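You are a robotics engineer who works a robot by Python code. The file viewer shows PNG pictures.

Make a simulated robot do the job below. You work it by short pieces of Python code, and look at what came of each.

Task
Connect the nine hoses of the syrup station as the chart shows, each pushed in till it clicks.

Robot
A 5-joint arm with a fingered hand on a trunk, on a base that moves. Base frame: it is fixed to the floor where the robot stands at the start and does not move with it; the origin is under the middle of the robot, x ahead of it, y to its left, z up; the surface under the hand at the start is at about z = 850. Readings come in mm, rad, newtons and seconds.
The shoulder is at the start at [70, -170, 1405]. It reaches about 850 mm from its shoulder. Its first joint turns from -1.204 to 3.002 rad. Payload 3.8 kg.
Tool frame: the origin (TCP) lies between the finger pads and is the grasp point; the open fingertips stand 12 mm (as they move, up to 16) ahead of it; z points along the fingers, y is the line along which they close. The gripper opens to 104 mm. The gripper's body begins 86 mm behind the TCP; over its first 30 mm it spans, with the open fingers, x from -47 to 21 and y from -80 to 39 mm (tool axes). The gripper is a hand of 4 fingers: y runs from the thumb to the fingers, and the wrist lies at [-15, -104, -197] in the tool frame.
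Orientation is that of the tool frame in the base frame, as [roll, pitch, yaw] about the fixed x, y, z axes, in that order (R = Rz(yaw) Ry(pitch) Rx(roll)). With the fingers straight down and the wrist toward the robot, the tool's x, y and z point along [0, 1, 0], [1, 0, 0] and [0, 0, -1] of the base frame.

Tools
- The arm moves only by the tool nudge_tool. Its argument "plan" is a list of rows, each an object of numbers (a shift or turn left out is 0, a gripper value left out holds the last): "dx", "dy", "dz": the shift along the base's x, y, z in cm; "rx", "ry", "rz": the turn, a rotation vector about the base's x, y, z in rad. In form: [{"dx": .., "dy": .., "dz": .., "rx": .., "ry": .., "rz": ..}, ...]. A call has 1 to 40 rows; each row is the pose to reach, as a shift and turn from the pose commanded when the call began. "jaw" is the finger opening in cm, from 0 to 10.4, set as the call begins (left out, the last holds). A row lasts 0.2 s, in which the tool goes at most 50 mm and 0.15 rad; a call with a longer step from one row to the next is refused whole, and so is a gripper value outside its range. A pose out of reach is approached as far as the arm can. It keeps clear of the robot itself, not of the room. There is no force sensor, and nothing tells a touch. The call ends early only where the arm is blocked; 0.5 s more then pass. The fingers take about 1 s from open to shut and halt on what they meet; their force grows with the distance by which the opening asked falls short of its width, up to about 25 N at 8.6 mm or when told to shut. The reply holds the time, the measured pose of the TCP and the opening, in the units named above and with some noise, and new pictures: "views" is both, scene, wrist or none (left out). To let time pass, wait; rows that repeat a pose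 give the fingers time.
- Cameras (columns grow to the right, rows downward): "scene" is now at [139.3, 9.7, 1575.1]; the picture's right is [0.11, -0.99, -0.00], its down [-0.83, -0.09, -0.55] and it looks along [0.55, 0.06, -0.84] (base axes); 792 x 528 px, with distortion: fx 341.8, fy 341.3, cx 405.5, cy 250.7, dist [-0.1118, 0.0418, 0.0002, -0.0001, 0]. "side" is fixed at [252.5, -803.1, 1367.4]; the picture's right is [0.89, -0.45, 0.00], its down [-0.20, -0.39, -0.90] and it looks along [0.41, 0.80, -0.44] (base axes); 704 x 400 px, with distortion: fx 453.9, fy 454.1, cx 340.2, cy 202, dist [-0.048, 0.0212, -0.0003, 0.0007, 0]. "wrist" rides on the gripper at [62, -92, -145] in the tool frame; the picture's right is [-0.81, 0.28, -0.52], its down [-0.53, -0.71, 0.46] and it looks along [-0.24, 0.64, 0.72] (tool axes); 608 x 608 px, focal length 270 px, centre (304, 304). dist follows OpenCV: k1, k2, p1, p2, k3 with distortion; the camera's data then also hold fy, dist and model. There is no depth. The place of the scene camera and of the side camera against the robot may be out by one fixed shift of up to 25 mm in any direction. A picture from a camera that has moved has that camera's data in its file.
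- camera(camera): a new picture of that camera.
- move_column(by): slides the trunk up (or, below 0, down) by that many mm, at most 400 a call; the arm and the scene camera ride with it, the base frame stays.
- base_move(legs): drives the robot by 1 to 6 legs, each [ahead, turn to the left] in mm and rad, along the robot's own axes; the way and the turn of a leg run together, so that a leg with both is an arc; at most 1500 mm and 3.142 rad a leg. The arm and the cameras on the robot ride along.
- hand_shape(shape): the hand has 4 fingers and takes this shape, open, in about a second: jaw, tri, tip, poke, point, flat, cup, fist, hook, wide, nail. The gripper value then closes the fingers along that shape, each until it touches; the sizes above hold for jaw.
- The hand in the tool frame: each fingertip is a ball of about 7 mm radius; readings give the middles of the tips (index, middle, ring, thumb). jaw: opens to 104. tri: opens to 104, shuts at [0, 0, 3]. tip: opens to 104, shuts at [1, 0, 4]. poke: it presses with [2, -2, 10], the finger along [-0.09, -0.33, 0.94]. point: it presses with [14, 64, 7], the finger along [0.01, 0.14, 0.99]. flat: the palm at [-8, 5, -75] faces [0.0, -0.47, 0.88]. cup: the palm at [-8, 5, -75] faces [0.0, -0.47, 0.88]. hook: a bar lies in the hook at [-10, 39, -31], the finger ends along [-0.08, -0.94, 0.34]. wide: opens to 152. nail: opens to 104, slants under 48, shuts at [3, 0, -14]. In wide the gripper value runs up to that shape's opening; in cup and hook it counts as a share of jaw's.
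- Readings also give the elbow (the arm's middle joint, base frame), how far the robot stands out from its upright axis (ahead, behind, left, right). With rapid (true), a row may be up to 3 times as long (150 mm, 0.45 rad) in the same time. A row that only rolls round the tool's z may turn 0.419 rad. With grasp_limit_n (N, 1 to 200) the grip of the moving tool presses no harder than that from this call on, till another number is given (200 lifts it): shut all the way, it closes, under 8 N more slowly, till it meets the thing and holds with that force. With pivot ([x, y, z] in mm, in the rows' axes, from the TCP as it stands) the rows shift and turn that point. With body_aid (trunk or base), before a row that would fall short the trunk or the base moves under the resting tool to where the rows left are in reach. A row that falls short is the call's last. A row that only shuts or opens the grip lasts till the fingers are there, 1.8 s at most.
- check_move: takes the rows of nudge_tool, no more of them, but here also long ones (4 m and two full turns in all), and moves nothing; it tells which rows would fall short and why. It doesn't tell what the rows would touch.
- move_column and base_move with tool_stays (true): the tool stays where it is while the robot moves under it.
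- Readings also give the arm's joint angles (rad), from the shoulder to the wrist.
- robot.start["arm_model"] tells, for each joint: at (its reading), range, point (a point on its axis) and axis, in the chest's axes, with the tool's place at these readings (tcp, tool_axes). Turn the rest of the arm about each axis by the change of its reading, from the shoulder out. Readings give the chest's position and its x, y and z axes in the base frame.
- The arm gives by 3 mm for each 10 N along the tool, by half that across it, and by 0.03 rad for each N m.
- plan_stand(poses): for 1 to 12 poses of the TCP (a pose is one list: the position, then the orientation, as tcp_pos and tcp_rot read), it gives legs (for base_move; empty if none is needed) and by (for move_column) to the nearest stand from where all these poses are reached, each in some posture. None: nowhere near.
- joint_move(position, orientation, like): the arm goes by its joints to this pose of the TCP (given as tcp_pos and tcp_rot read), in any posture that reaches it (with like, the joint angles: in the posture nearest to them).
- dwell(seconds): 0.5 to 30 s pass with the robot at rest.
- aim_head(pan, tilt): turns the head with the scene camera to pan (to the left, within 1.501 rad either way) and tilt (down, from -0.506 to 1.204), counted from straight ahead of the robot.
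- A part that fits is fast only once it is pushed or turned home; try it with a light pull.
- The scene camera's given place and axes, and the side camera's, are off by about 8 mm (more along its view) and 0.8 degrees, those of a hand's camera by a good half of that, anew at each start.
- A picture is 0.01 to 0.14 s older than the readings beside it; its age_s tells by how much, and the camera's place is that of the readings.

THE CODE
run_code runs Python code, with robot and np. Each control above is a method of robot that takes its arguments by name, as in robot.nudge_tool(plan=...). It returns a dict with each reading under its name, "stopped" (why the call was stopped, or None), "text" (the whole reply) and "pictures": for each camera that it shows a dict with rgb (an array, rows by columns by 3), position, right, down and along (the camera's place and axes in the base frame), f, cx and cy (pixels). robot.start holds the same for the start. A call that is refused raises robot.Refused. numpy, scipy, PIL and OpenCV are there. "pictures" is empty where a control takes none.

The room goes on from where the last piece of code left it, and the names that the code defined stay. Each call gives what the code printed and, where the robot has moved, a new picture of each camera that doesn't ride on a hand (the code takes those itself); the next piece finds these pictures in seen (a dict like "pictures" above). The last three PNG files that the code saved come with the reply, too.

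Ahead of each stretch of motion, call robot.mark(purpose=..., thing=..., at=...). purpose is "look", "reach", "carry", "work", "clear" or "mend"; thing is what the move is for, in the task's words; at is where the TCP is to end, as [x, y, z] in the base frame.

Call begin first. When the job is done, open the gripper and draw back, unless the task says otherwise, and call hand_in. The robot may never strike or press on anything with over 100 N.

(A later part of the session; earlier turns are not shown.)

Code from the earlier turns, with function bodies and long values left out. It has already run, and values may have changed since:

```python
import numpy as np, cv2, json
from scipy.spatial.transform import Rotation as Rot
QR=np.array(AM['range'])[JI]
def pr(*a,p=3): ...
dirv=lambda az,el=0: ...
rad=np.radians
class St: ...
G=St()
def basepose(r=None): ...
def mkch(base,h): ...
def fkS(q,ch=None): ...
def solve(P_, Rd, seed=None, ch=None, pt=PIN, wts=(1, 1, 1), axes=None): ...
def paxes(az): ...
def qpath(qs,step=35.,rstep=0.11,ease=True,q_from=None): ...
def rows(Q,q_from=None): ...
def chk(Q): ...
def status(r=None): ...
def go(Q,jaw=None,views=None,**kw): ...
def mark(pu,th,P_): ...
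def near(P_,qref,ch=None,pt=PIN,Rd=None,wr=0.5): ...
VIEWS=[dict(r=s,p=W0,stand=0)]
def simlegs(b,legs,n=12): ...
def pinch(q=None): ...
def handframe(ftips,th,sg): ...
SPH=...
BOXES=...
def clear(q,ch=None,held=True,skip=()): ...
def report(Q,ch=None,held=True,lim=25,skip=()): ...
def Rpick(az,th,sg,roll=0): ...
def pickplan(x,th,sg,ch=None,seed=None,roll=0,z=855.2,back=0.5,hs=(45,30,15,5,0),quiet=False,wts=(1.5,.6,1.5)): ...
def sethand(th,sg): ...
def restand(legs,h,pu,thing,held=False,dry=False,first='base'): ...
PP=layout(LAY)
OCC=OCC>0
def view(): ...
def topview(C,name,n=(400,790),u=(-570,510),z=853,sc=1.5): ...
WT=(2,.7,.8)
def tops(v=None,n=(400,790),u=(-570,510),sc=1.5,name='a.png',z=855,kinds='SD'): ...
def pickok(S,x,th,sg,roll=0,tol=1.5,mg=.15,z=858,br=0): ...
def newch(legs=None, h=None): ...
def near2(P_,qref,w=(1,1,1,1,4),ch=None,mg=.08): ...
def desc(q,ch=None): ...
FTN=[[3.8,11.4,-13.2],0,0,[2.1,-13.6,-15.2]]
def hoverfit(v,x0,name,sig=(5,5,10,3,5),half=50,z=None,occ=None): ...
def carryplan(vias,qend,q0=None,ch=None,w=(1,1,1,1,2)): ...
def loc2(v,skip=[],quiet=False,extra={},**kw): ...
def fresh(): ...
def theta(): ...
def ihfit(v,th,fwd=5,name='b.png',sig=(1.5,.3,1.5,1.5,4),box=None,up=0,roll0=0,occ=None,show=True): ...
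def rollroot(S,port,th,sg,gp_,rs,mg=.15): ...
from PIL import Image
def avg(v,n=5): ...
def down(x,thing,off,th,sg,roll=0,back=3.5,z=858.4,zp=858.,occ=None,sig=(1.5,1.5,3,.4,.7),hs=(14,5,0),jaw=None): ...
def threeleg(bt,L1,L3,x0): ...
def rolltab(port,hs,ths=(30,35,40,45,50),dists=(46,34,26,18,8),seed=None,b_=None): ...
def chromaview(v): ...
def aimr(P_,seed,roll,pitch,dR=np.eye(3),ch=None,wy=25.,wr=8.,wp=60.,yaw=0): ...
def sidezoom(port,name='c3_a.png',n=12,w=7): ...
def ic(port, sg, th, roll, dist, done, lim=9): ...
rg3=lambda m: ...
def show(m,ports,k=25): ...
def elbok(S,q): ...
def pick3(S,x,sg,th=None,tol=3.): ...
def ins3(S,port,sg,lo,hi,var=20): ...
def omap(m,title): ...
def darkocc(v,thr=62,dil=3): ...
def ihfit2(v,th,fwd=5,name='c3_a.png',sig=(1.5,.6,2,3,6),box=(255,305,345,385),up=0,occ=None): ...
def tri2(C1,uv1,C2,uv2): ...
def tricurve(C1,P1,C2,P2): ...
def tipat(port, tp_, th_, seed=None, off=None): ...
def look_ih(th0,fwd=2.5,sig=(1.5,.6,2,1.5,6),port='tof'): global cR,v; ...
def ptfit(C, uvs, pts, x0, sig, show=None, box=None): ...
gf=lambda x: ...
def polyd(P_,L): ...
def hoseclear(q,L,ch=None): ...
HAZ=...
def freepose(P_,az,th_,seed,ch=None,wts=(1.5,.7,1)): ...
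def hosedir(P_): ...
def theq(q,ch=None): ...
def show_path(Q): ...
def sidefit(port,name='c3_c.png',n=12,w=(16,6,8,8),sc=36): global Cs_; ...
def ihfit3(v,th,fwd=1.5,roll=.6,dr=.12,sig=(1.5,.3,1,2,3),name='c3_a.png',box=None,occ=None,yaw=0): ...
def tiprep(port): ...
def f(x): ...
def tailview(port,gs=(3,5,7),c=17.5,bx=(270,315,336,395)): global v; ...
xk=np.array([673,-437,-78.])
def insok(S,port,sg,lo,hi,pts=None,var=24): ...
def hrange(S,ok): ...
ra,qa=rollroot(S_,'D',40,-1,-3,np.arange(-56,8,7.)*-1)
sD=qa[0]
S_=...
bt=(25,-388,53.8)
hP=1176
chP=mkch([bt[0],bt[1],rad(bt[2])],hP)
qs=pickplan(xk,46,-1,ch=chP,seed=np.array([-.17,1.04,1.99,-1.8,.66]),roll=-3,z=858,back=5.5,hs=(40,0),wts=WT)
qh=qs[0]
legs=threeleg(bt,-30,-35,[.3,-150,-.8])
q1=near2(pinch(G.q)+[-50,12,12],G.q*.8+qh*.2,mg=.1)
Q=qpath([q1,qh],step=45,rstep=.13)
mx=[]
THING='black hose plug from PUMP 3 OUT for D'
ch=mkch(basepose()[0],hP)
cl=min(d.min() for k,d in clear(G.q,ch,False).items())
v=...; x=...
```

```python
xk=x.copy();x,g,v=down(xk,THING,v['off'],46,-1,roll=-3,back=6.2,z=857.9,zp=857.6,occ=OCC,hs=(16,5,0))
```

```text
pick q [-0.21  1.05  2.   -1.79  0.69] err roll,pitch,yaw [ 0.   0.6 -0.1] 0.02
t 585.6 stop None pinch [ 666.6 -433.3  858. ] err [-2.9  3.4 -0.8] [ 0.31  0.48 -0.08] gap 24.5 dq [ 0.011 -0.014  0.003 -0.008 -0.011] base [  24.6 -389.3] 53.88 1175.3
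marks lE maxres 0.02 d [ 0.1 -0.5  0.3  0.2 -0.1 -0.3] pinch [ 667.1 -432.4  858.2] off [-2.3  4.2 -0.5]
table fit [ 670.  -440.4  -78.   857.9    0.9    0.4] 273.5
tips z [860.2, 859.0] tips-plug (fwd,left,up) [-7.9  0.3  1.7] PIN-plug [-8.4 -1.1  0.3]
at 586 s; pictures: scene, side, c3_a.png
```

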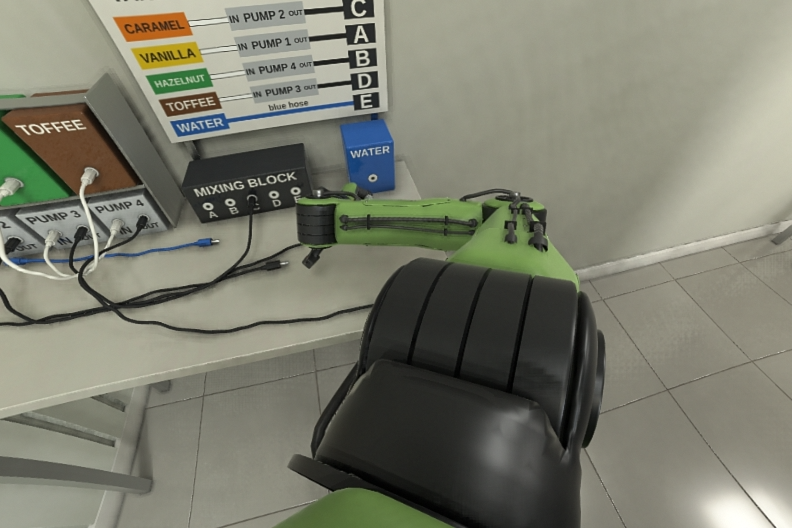

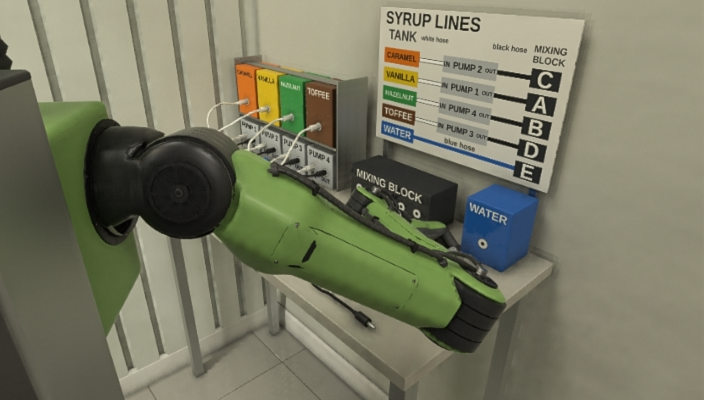

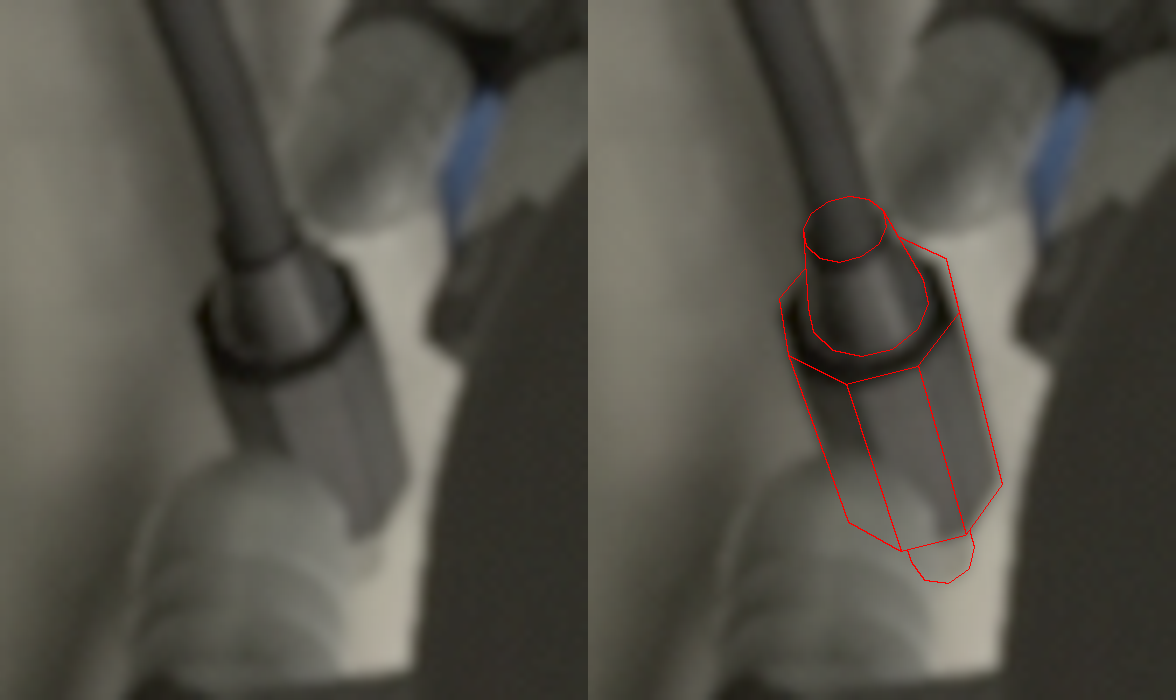

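```python
q=near(pinch(G.q)+1.0*dirv(rad(-78))+[0,0,-.7],G.q,wr=2)
mark('reach',THING,fkS(q)[0]);r=go([q]*3,jaw=0,grasp_limit_n=6,views='wrist');v=avg(loc2(view()),3);Tp,TR=v['T']
ft=np.array(r['fingertips']);tp=[Tp+TR@ft[i] for i in(0,3)];pr(tp,p=1);print(r['fingertips'])
x=ihfit(v,46.5,fwd=6.5,name='c3_a.png',sig=(1.2,.3,.8,1.5,2));print(desc(G.q),(Tp+TR@G.c).round(1))
```

```text
t 586.7 stop None pinch [ 666.8 -433.8  857.6] err [-2.9  3.8 -0.5] [ 0.33  0.43 -0.02] gap 13.3 dq [ 0.012 -0.013  0.003 -0.009 -0.01 ] base [  24.6 -389.3] 53.88 1175.3
marks lE maxres 0.01 d [-0.   0.2  0.2  0.1 -0.1  0.1] pinch [ 667.2 -433.2  857.8] off [-2.4  4.3 -0.2]
[array([ 681.4, -430.5,  858.6]), array([ 653.8, -435.5,  859.2])]
[[2.6, 13.2, -14.0], [-9.2, -4.1, -49.2], [-25.0, -6.8, -58.6], [2.1, -14.8, -16.3]]
ih fit [-0.8  0.3  0.2  0.9  1.3  0.4] 251
plug centre vs tips (fwd,left,up) [ 5.8  0.  -0.4] yaw 1.9 theta 45.1 tip dist 28.1
q [-0.21  1.05  2.   -1.79  0.69] pinch [ 670. -438.  858.] az -77 el 1 roll -3 cam [ 539. -321.  902.] wrist [ 536. -345.  991.] elbow [ 437. -612. 1005.] [ 668.7 -438.7  858.7]
at 587 s; pictures: scene, side, c3_a.png
```

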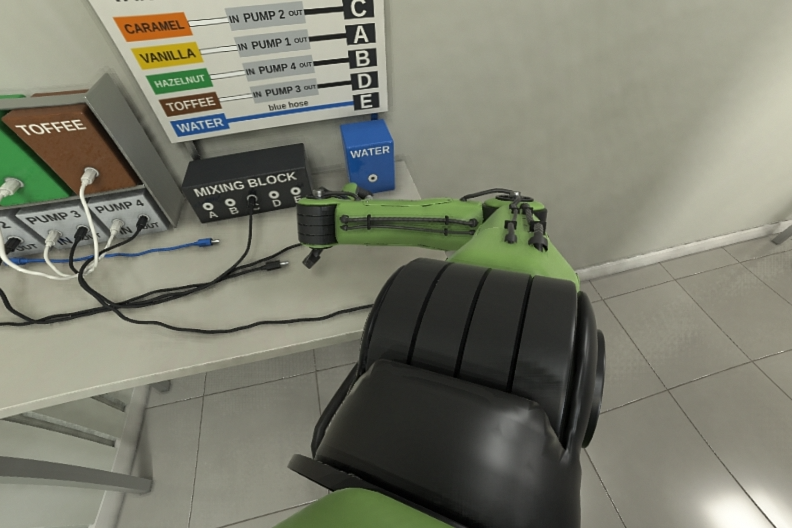

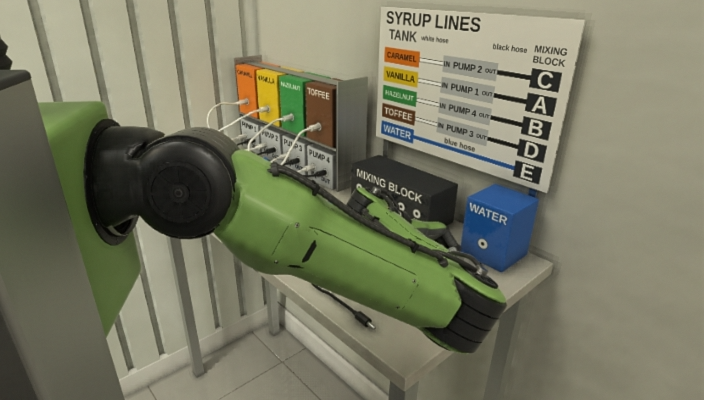

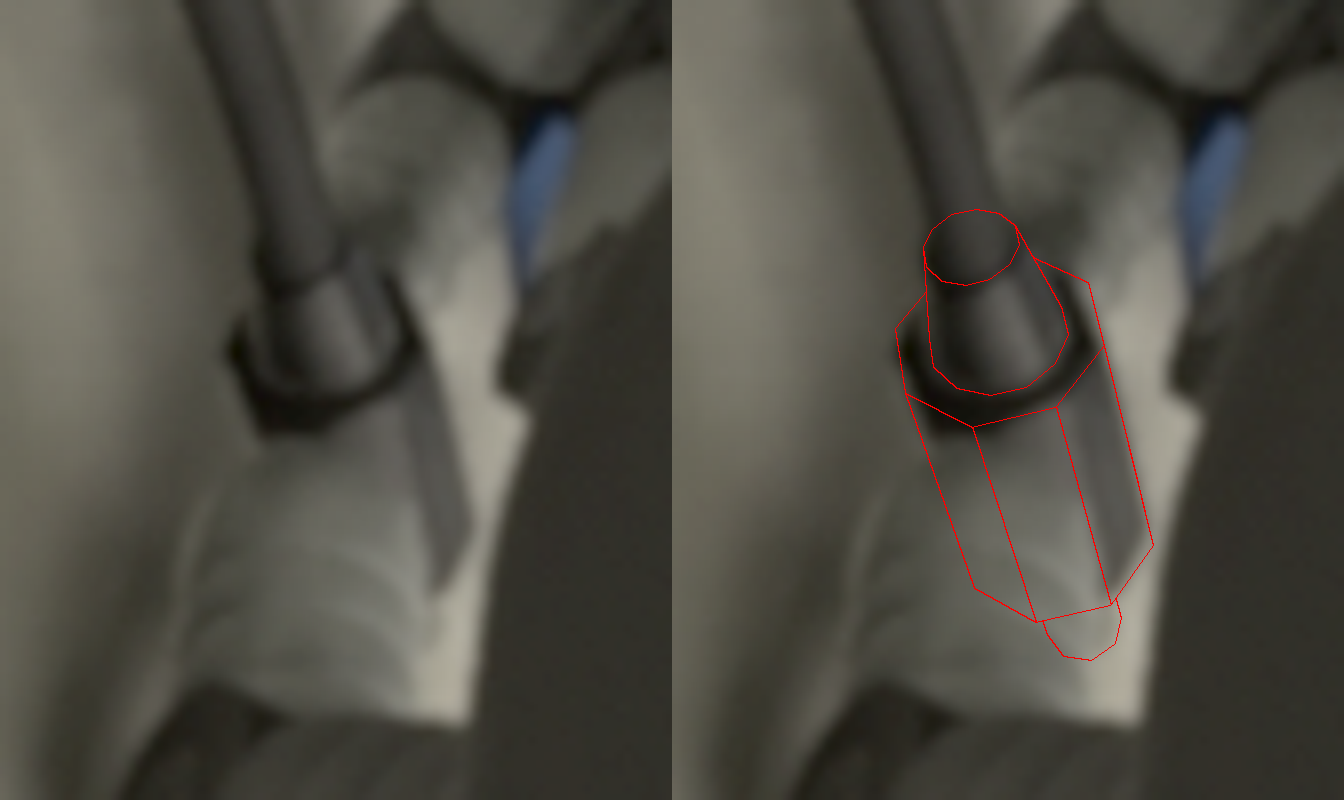

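```python
ims=[]
for t_ in (554.0,547.0,501):
    w=min(VIEWS,key=lambda w:abs(w['r']['time_s']-t_));C_=dict(w['C']);I=w.get('avg',w['C']['rgb'].astype(float));C_['rgb']=(np.clip(I/150,0,1)**.55*255).astype(np.uint8)
    ims.append(topview(C_,None,n=(520,660),u=(-290,130),sc=3.4,z=856))
Image.fromarray(np.vstack(ims)).save('c3_a.png')
I=np.mean([robot.camera(camera='scene')['pictures']['scene']['rgb'].astype(float) for i in range(8)],0)
Image.fromarray((np.clip(I/200,0,1)**.6*255).astype(np.uint8)[225:345,0:320]).resize((1440,540),Image.BICUBIC).save('c3_b.png')
```

```text
at 587 s; pictures: c3_a.png, c3_b.png
```

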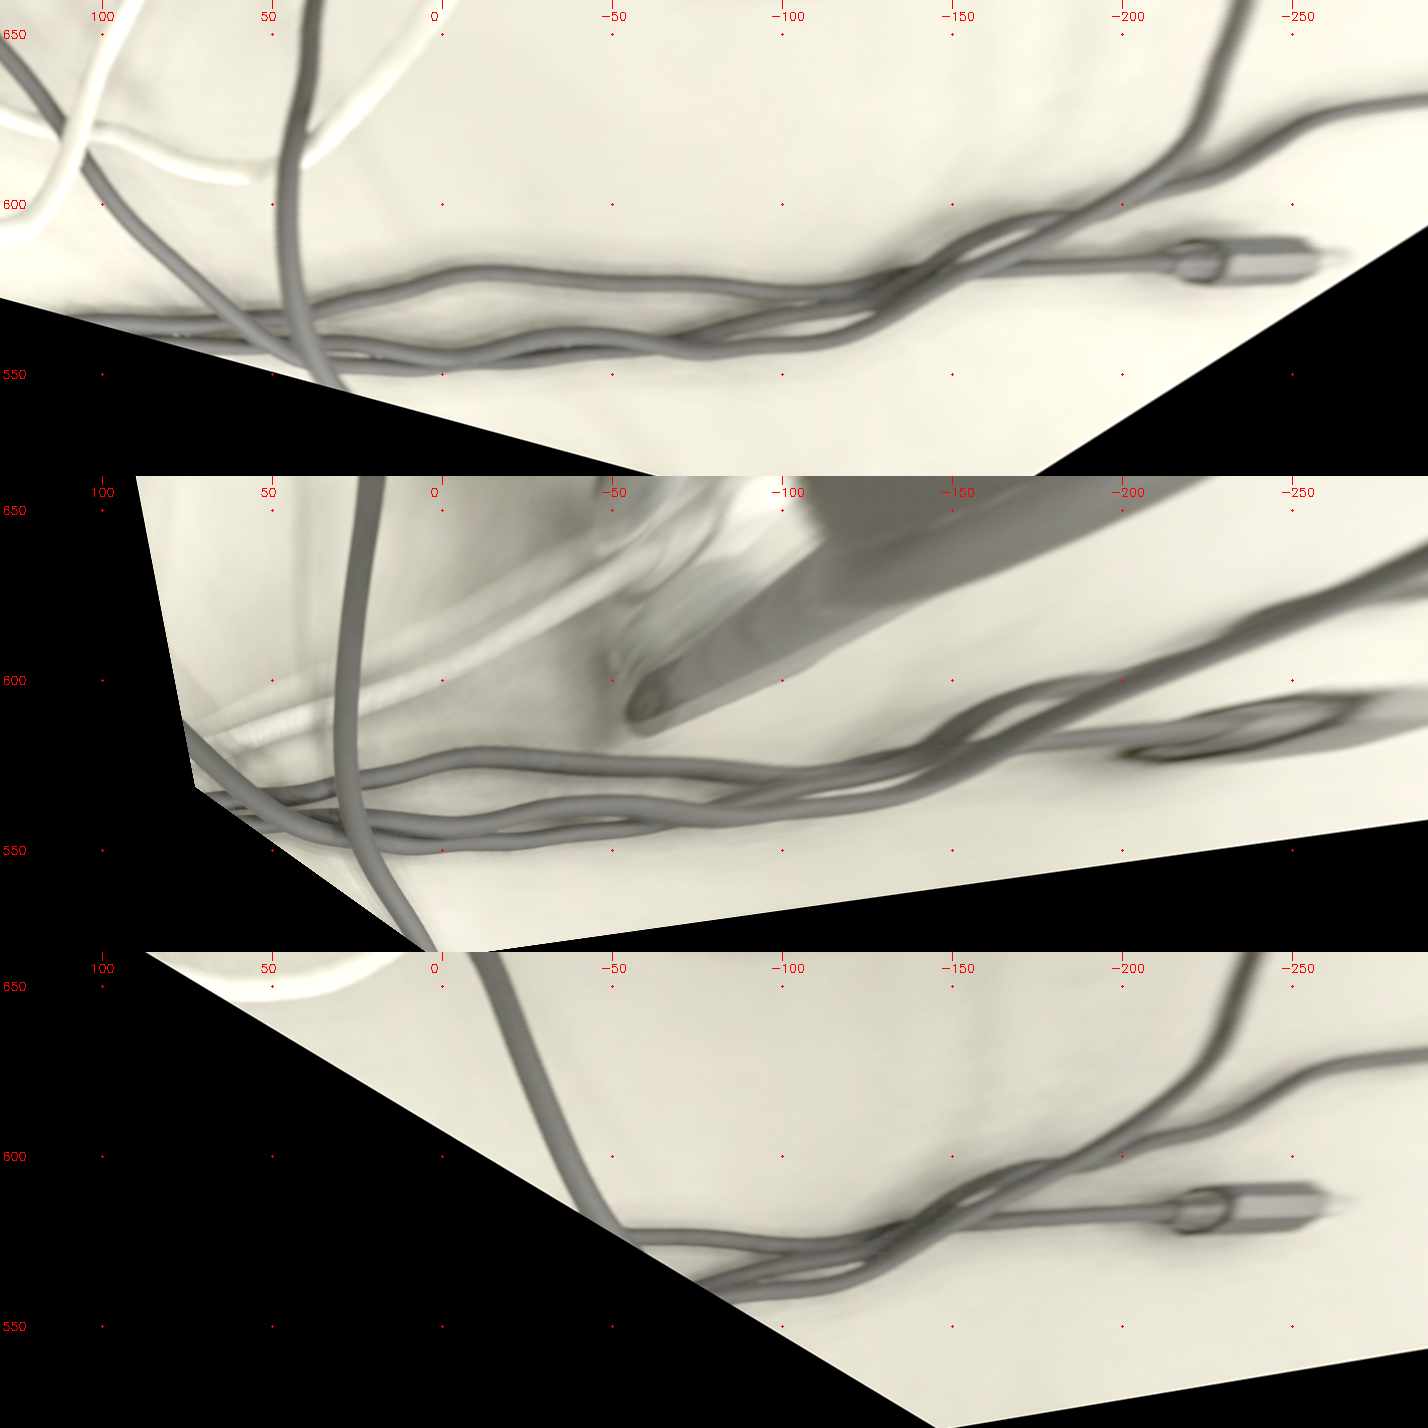

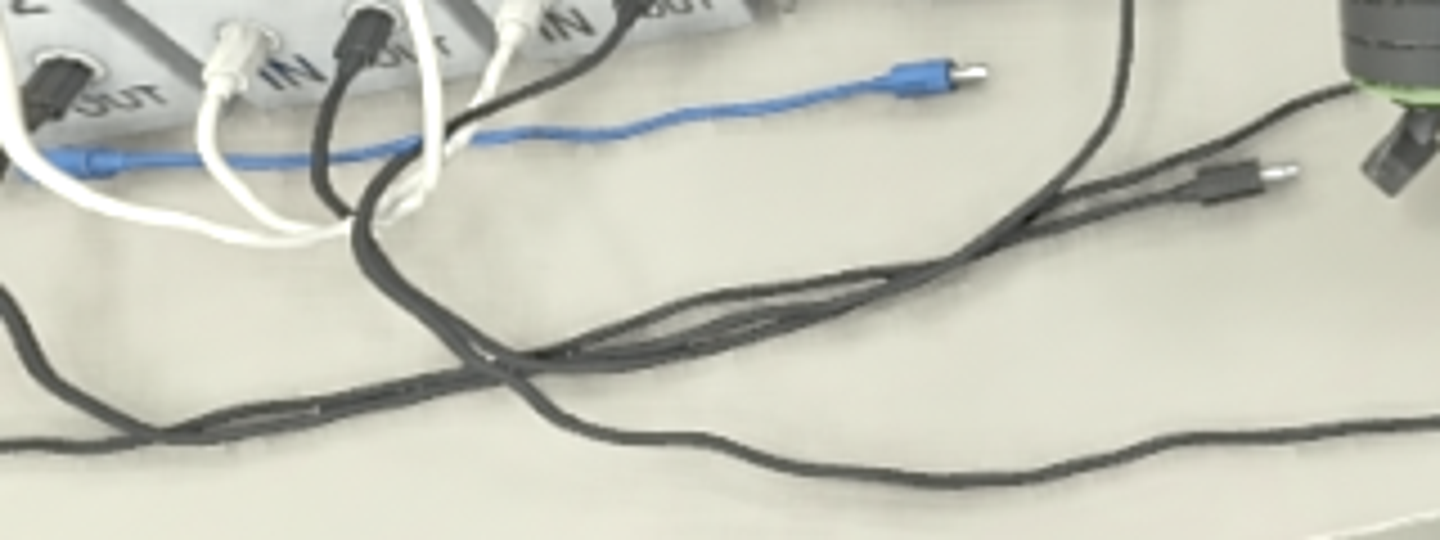

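```python
OFFp=np.array([-2.6,3.,-.6]);sv=(G.c.copy(),G.Rp.copy())
rolltab('D',(basepose()[1],),ths=(30,36,43,51),dists=(50,32,19,8),seed=sD)
def handr(port,dist,th,roll,seed=None,off=None,dz=0,du=0,wr=8.,ch=None):
    # like handat, but also weighs the roll (a little yaw error is accepted)
    off=OFFp if off is None else off;sv=(G.c,G.Rp,G.tip,G.ax);m_,F=handframe(FTN,rad(th),G.sg);G.tip=m_;G.ax=F[:,0]
    q=aimr(PP[port]+[-dist,du,dz]-off,G.q if seed is None else seed,roll,0,wr=wr,ch=ch);a_=fkS(q,ch)[1]@G.ax;G.c,G.Rp,G.tip,G.ax=sv;G.yaw=np.degrees(a_[1:]).round(1);return q
qE=handr('D',49,42,-18,sD);print(desc(qE),G.yaw)
q1=near(pinch(G.q)+[-2,3,16],G.q,wr=1)
vs=[q1]+carryplan([[658,-405,895],[648,-340,906],[655,-275,903],[682,-249,898]],qE,q0=q1,w=(1,1,1,1,1.5))
Q=qpath(vs+[qE],step=32,rstep=.12);print(len(Q),chk(Q));report(Q[2:],lim=25)
K1P=np.array([[713,-197,895],[670,-198,888],[630,-192,875],[600,-175,866],[575,-135,863]],float)
for q in Q[::2]: print(desc(q),hoseclear(q,K1P))
```

```text
1175.3  | th30: -24 -34 -41 -47 | th36: -20 -27 -32 -37 | th43: -16 -21 -25 -29 | th51: -12 -16 -19 -21
q [-0.4   1.4   1.83 -0.25  0.62] pinch [ 703. -246.  896.] az 0 el -3 roll -17 cam [ 565. -359.  925.] wrist [ 594. -388. 1007.] elbow [ 475. -626. 1110.] [-0. -0.]
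q [-0.31  1.18  2.18 -1.71  0.65] pinch [ 658. -405.  895.] az -61 el 5 roll -4 cam [ 499. -327.  927.] wrist [ 497. -347. 1017.] elbow [ 450. -627. 1044.]
q [-0.4   1.31  2.27 -1.4   0.63] pinch [ 649. -339.  905.] az -38 el 4 roll -5 cam [ 471. -332.  937.] wrist [ 477. -353. 1027.] elbow [ 463. -632. 1082.]
q [-0.44  1.4   2.17 -0.93  0.62] pinch [ 656. -274.  902.] az -17 el 1 roll -8 cam [ 489. -335.  937.] wrist [ 506. -358. 1024.] elbow [ 474. -628. 1109.]
q [-0.42  1.4   1.98 -0.52  0.63] pinch [ 682. -248.  898.] az -5 el -1 roll -13 cam [ 533. -344.  930.] wrist [ 558. -371. 1014.] elbow [ 476. -627. 1112.]
16 would fall short: row 11 (row 11: the arm can't take that pose from this posture; short by 12.0 mm and 0.052 rad; no clear posture reaches the last pose from here; it does with the tool turned by [0.105, 0.175, 0.175] rad about the base axes; with body_aid the robot looks for a place from which the rows are in reach)
clear block/ntip:11@13 C/idip:15@12 C/imid:18@13 | margin 0.24
q [-0.2   1.06  2.02 -1.83  0.68] pinch [ 668. -437.  869.] az -78 el 2 roll -3 cam [ 538. -318.  911.] wrist [ 534. -341. 1000.] elbow [ 440. -610. 1007.] (140, 'cam')
q [-0.27  1.14  2.13 -1.77  0.66] pinch [ 662. -417.  890.] az -68 el 4 roll -4 cam [ 512. -323.  924.] wrist [ 508. -344. 1014.] elbow [ 447. -622. 1031.] (148, 'imcp')
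q [-0.35  1.23  2.22 -1.62  0.64] pinch [ 656. -386.  900.] az -54 el 5 roll -4 cam [ 488. -330.  931.] wrist [ 488. -349. 1021.] elbow [ 454. -630. 1058.] (127, 'imcp')
q [-0.4   1.29  2.26 -1.44  0.63] pinch [ 649. -347.  905.] az -41 el 4 roll -5 cam [ 472. -332.  937.] wrist [ 478. -352. 1026.] elbow [ 461. -632. 1079.] (94, 'ipip')
q [-0.43  1.36  2.24 -1.18  0.63] pinch [ 651. -305.  906.] az -27 el 3 roll -6 cam [ 476. -333.  939.] wrist [ 487. -354. 1027.] elbow [ 469. -630. 1098.] (61, 'ipip')
q [-0.44  1.4   2.15 -0.87  0.62] pinch [ 657. -269.  901.] az -15 el 0 roll -9 cam [ 493. -335.  936.] wrist [ 511. -359. 1023.] elbow [ 474. -628. 1110.] (37, 'imid')
q [-0.42  1.4   2.01 -0.57  0.63] pinch [ 679. -250.  898.] az -7 el -1 roll -13 cam [ 527. -342.  931.] wrist [ 551. -369. 1015.] elbow [ 475. -627. 1112.] (21, 'idip')
q [-0.41  1.4   1.86 -0.3   0.63] pinch [ 698. -246.  896.] az 0 el -2 roll -16 cam [ 558. -355.  926.] wrist [ 587. -384. 1008.] elbow [ 475. -626. 1111.] (16, 'idip')
at 587 s; pictures: scene, side
```

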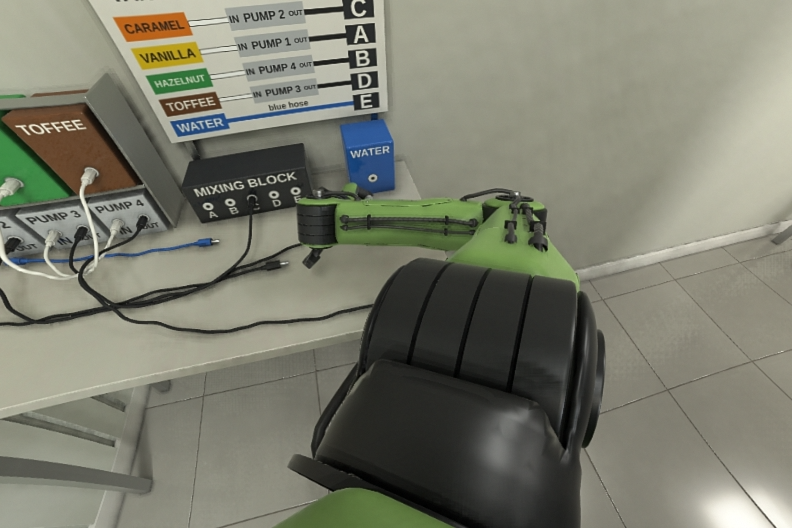

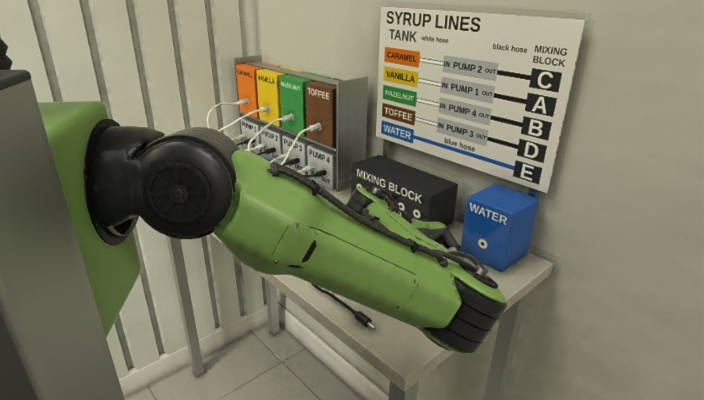

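```python
print(robot.check_move(plan=rows(Q))['text'][:900])
def okq(qe,via=None):
    Q_=qpath(([] if via is None else list(via))+[np.array(qe,float)],step=45,rstep=.14,ease=False);s=chk(Q_);return 'ok' if 'every row' in s else s[17:150]+' of %d'%len(Q_)
for qe in (Q[9],Q[10],Q[11],Q[12],qE,[-.4,1.3,1.83,-.25,.62],[-.3,1.4,1.83,-.25,.62],[-.3,1.25,1.83,-.25,.62],[-.4,1.4,1.83,-.8,.62],[-.25,1.22,1.71,-.07,.56]):
    print(np.round(qe,2),okq(qe))
```

```text
would fall short: row 11 (row 11: the arm can't take that pose from this posture; short by 12.0 mm and 0.052 rad; no clear posture reaches the last pose from here; it does with the tool turned by [0.105, 0.175, 0.175] rad about the base axes; with body_aid the robot looks for a place from which the rows are in reach)
fingertips at the last pose, as now bent (base frame): [[736.0, -50.0, 898.0], [728.0, -79.0, 927.0], [736.0, -85.0, 942.0], [742.0, -76.0, 893.0]]
[-0.44  1.39  2.2  -1.03  0.63] ok
[-0.44  1.4   2.15 -0.87  0.62] ok
[-0.43  1.4   2.09 -0.72  0.63] ok
[-0.42  1.4   2.01 -0.57  0.63] ok
[-0.4   1.4   1.83 -0.25  0.62] ok
[-0.4   1.3   1.83 -0.25  0.62] ok
[-0.3   1.4   1.83 -0.25  0.62] ok
[-0.3   1.25  1.83 -0.25  0.62] ok
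[-0.4   1.4   1.83 -0.8   0.62] ok
[-0.25  1.22  1.71 -0.07  0.56] ok
at 587 s; pictures: scene, side
```

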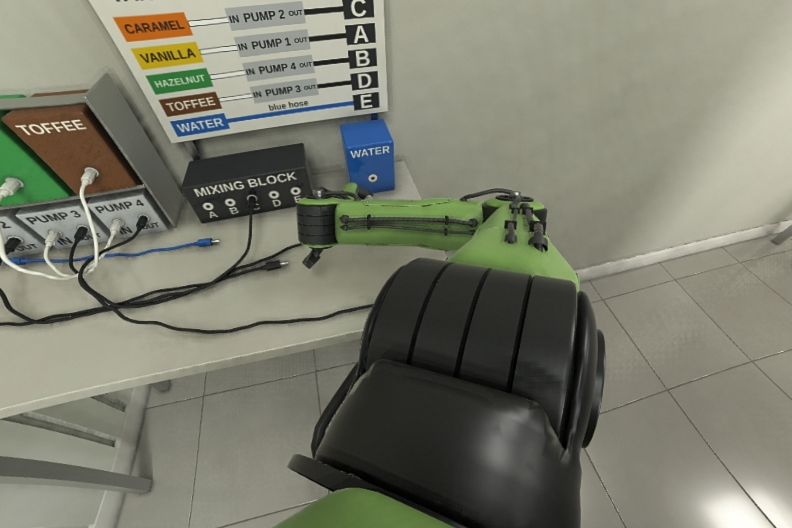

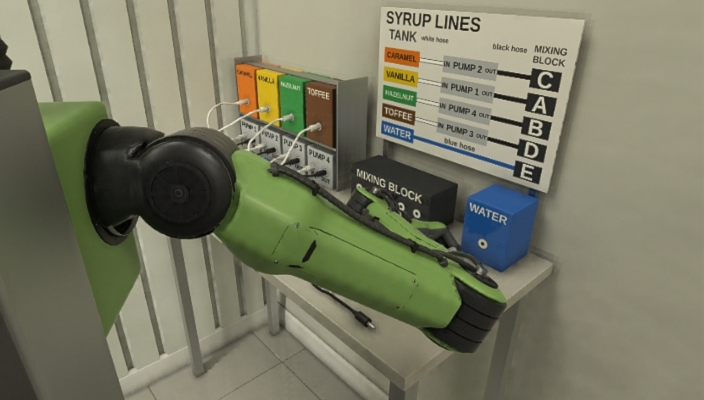

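```python
def svals(q):
    p0,R0_=fkS(q);J=[]
    for i in range(5):
        d=np.zeros(5);d[i]=1e-4;p1,R1=fkS(q+d);J.append(np.r_[(p1-p0),230*Rot.from_matrix(R1@R0_.T).as_rotvec()]/1e-4)
    return np.linalg.svd(np.array(J),compute_uv=False)[-1]
print([round(svals(q)) for q in Q],round(svals(np.array([-.44,.91,1.45,-1.64,1.11]))))
for st,rs_ in ((32,.12),(26,.1),(20,.08)):
    Q=qpath(vs+[qE],step=st,rstep=rs_);print(st,len(Q),chk(Q)[:130])
for V in ([[662,-405,893],[660,-340,904],[670,-278,902]],[[660,-405,893],[655,-330,904],[668,-268,900]]):
    vs2=[q1]+carryplan(V,qE,q0=q1,w=(1,1,1,1,1.5));Q=qpath(vs2+[qE],step=30,rstep=.11);print(len(Q),chk(Q)[:130])
```

```text
[91, 84, 72, 60, 49, 38, 29, 22, 20, 25, 35, 46, 57, 68, 77, 81] 106
32 16 would fall short: row 11 (row 11: the arm can't take that pose from this posture; short by 12.0 mm and 0.052 rad; no clear posture
26 19 would fall short: row 13 (row 13: the arm can't take that pose from this posture; short by 10.0 mm and 0.035 rad; no clear posture
20 23 every row is in reach
q [-0.31  1.18  2.16 -1.69  0.65] pinch [ 662. -405.  893.] az -61 el 5 roll -4 cam [ 502. -328.  925.] wrist [ 501. -348. 1015.] elbow [ 450. -627. 1044.]
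q [-0.4   1.32  2.22 -1.35  0.63] pinch [ 661. -339.  903.] az -38 el 4 roll -5 cam [ 483. -333.  934.] wrist [ 489. -354. 1024.] elbow [ 464. -632. 1085.]
q [-0.44  1.41  2.12 -0.88  0.62] pinch [ 671. -277.  901.] az -16 el 2 roll -8 cam [ 504. -338.  934.] wrist [ 520. -361. 1022.] elbow [ 476. -627. 1114.]
17 would fall short: row 11 (row 11: the arm can't take that pose from this posture; short by 11.0 mm and 0.052 rad; no clear posture
q [-0.31  1.18  2.17 -1.7   0.65] pinch [ 660. -405.  893.] az -61 el 5 roll -4 cam [ 501. -328.  925.] wrist [ 499. -348. 1015.] elbow [ 449. -627. 1043.]
q [-0.41  1.33  2.24 -1.31  0.63] pinch [ 656. -329.  903.] az -35 el 4 roll -5 cam [ 478. -333.  935.] wrist [ 486. -354. 1025.] elbow [ 465. -632. 1088.]
q [-0.44  1.41  2.1  -0.79  0.62] pinch [ 669. -267.  899.] az -13 el 0 roll -9 cam [ 507. -339.  934.] wrist [ 525. -362. 1020.] elbow [ 476. -627. 1114.]
18 would fall short: row 13 (row 13: the arm can't take that pose from this posture; short by 9.0 mm and 0.035 rad; no clear posture
at 587 s; pictures: scene, side
```

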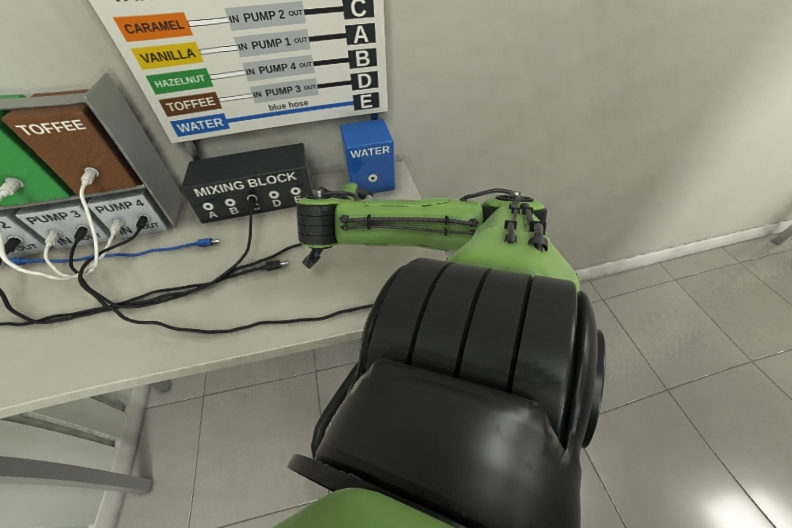

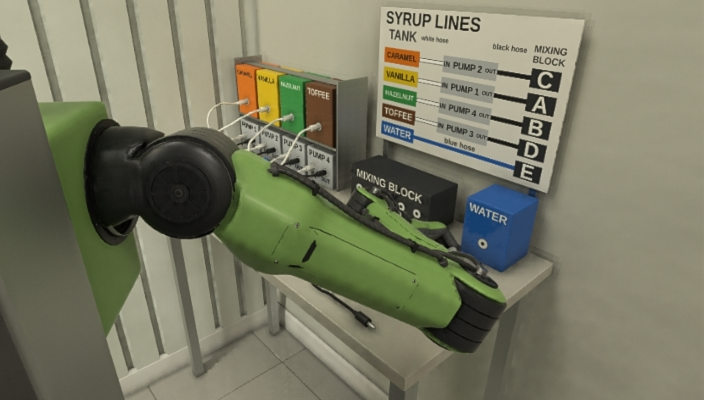

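```python
import inspect
print(desc(G.q),theta(),QR)
```

```text
q [-0.21  1.05  2.   -1.79  0.69] pinch [ 670. -438.  858.] az -77 el 1 roll -3 cam [ 539. -321.  902.] wrist [ 536. -345.  991.] elbow [ 437. -612. 1005.] 45.093111125925034 [[-1.15  2.97]
 [-0.4   2.57]
 [ 0.03  2.51]
 [-2.01  2.01]
 [-3.    3.  ]]
at 587 s; pictures: none, as the robot has not moved
```

```python
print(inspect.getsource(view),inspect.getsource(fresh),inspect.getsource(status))
fresh()
v=avg(loc2(view()),1)
tops(v,name='c3_a.png')
Image.fromarray(v['C']['rgb']).save('c3_b.png')
Image.fromarray(seen['scene']['rgb']).resize((1584,1056),Image.BICUBIC).save('c3_c.png')
for q in vs+[qE]: print(desc(q),round(svals(q)))
```

```text
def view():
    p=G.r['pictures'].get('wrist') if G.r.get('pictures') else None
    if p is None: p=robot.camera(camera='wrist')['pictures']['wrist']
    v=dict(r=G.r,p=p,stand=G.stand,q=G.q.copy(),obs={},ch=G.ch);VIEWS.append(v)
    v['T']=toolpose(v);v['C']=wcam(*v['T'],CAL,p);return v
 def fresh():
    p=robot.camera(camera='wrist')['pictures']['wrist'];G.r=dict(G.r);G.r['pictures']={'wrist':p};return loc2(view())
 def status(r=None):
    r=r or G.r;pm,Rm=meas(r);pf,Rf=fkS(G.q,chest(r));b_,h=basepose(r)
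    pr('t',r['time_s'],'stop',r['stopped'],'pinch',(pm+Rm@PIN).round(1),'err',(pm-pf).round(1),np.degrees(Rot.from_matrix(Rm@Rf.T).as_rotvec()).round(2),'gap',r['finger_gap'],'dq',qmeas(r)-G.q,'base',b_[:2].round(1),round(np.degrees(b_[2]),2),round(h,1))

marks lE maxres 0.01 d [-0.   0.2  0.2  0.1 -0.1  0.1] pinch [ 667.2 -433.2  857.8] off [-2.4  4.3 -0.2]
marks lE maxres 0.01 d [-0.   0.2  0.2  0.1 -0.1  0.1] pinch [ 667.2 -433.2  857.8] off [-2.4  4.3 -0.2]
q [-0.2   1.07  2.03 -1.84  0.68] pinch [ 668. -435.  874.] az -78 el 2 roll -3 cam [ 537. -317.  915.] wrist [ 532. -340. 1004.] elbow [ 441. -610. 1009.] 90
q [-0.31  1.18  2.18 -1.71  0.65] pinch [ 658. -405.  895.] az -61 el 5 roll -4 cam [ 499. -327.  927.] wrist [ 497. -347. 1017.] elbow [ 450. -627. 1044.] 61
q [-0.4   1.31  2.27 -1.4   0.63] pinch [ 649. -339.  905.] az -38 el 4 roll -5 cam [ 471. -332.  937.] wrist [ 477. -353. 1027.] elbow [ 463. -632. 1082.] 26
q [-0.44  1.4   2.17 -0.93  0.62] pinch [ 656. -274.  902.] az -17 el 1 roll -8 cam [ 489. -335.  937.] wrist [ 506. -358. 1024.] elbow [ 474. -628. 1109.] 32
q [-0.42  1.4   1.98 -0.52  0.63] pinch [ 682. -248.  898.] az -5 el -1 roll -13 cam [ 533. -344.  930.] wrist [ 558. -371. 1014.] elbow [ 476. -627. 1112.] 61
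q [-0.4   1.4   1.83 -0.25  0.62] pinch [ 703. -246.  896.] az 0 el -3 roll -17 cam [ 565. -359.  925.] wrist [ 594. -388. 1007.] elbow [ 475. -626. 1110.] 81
at 587 s; pictures: c3_a.png, c3_b.png, c3_c.png
```

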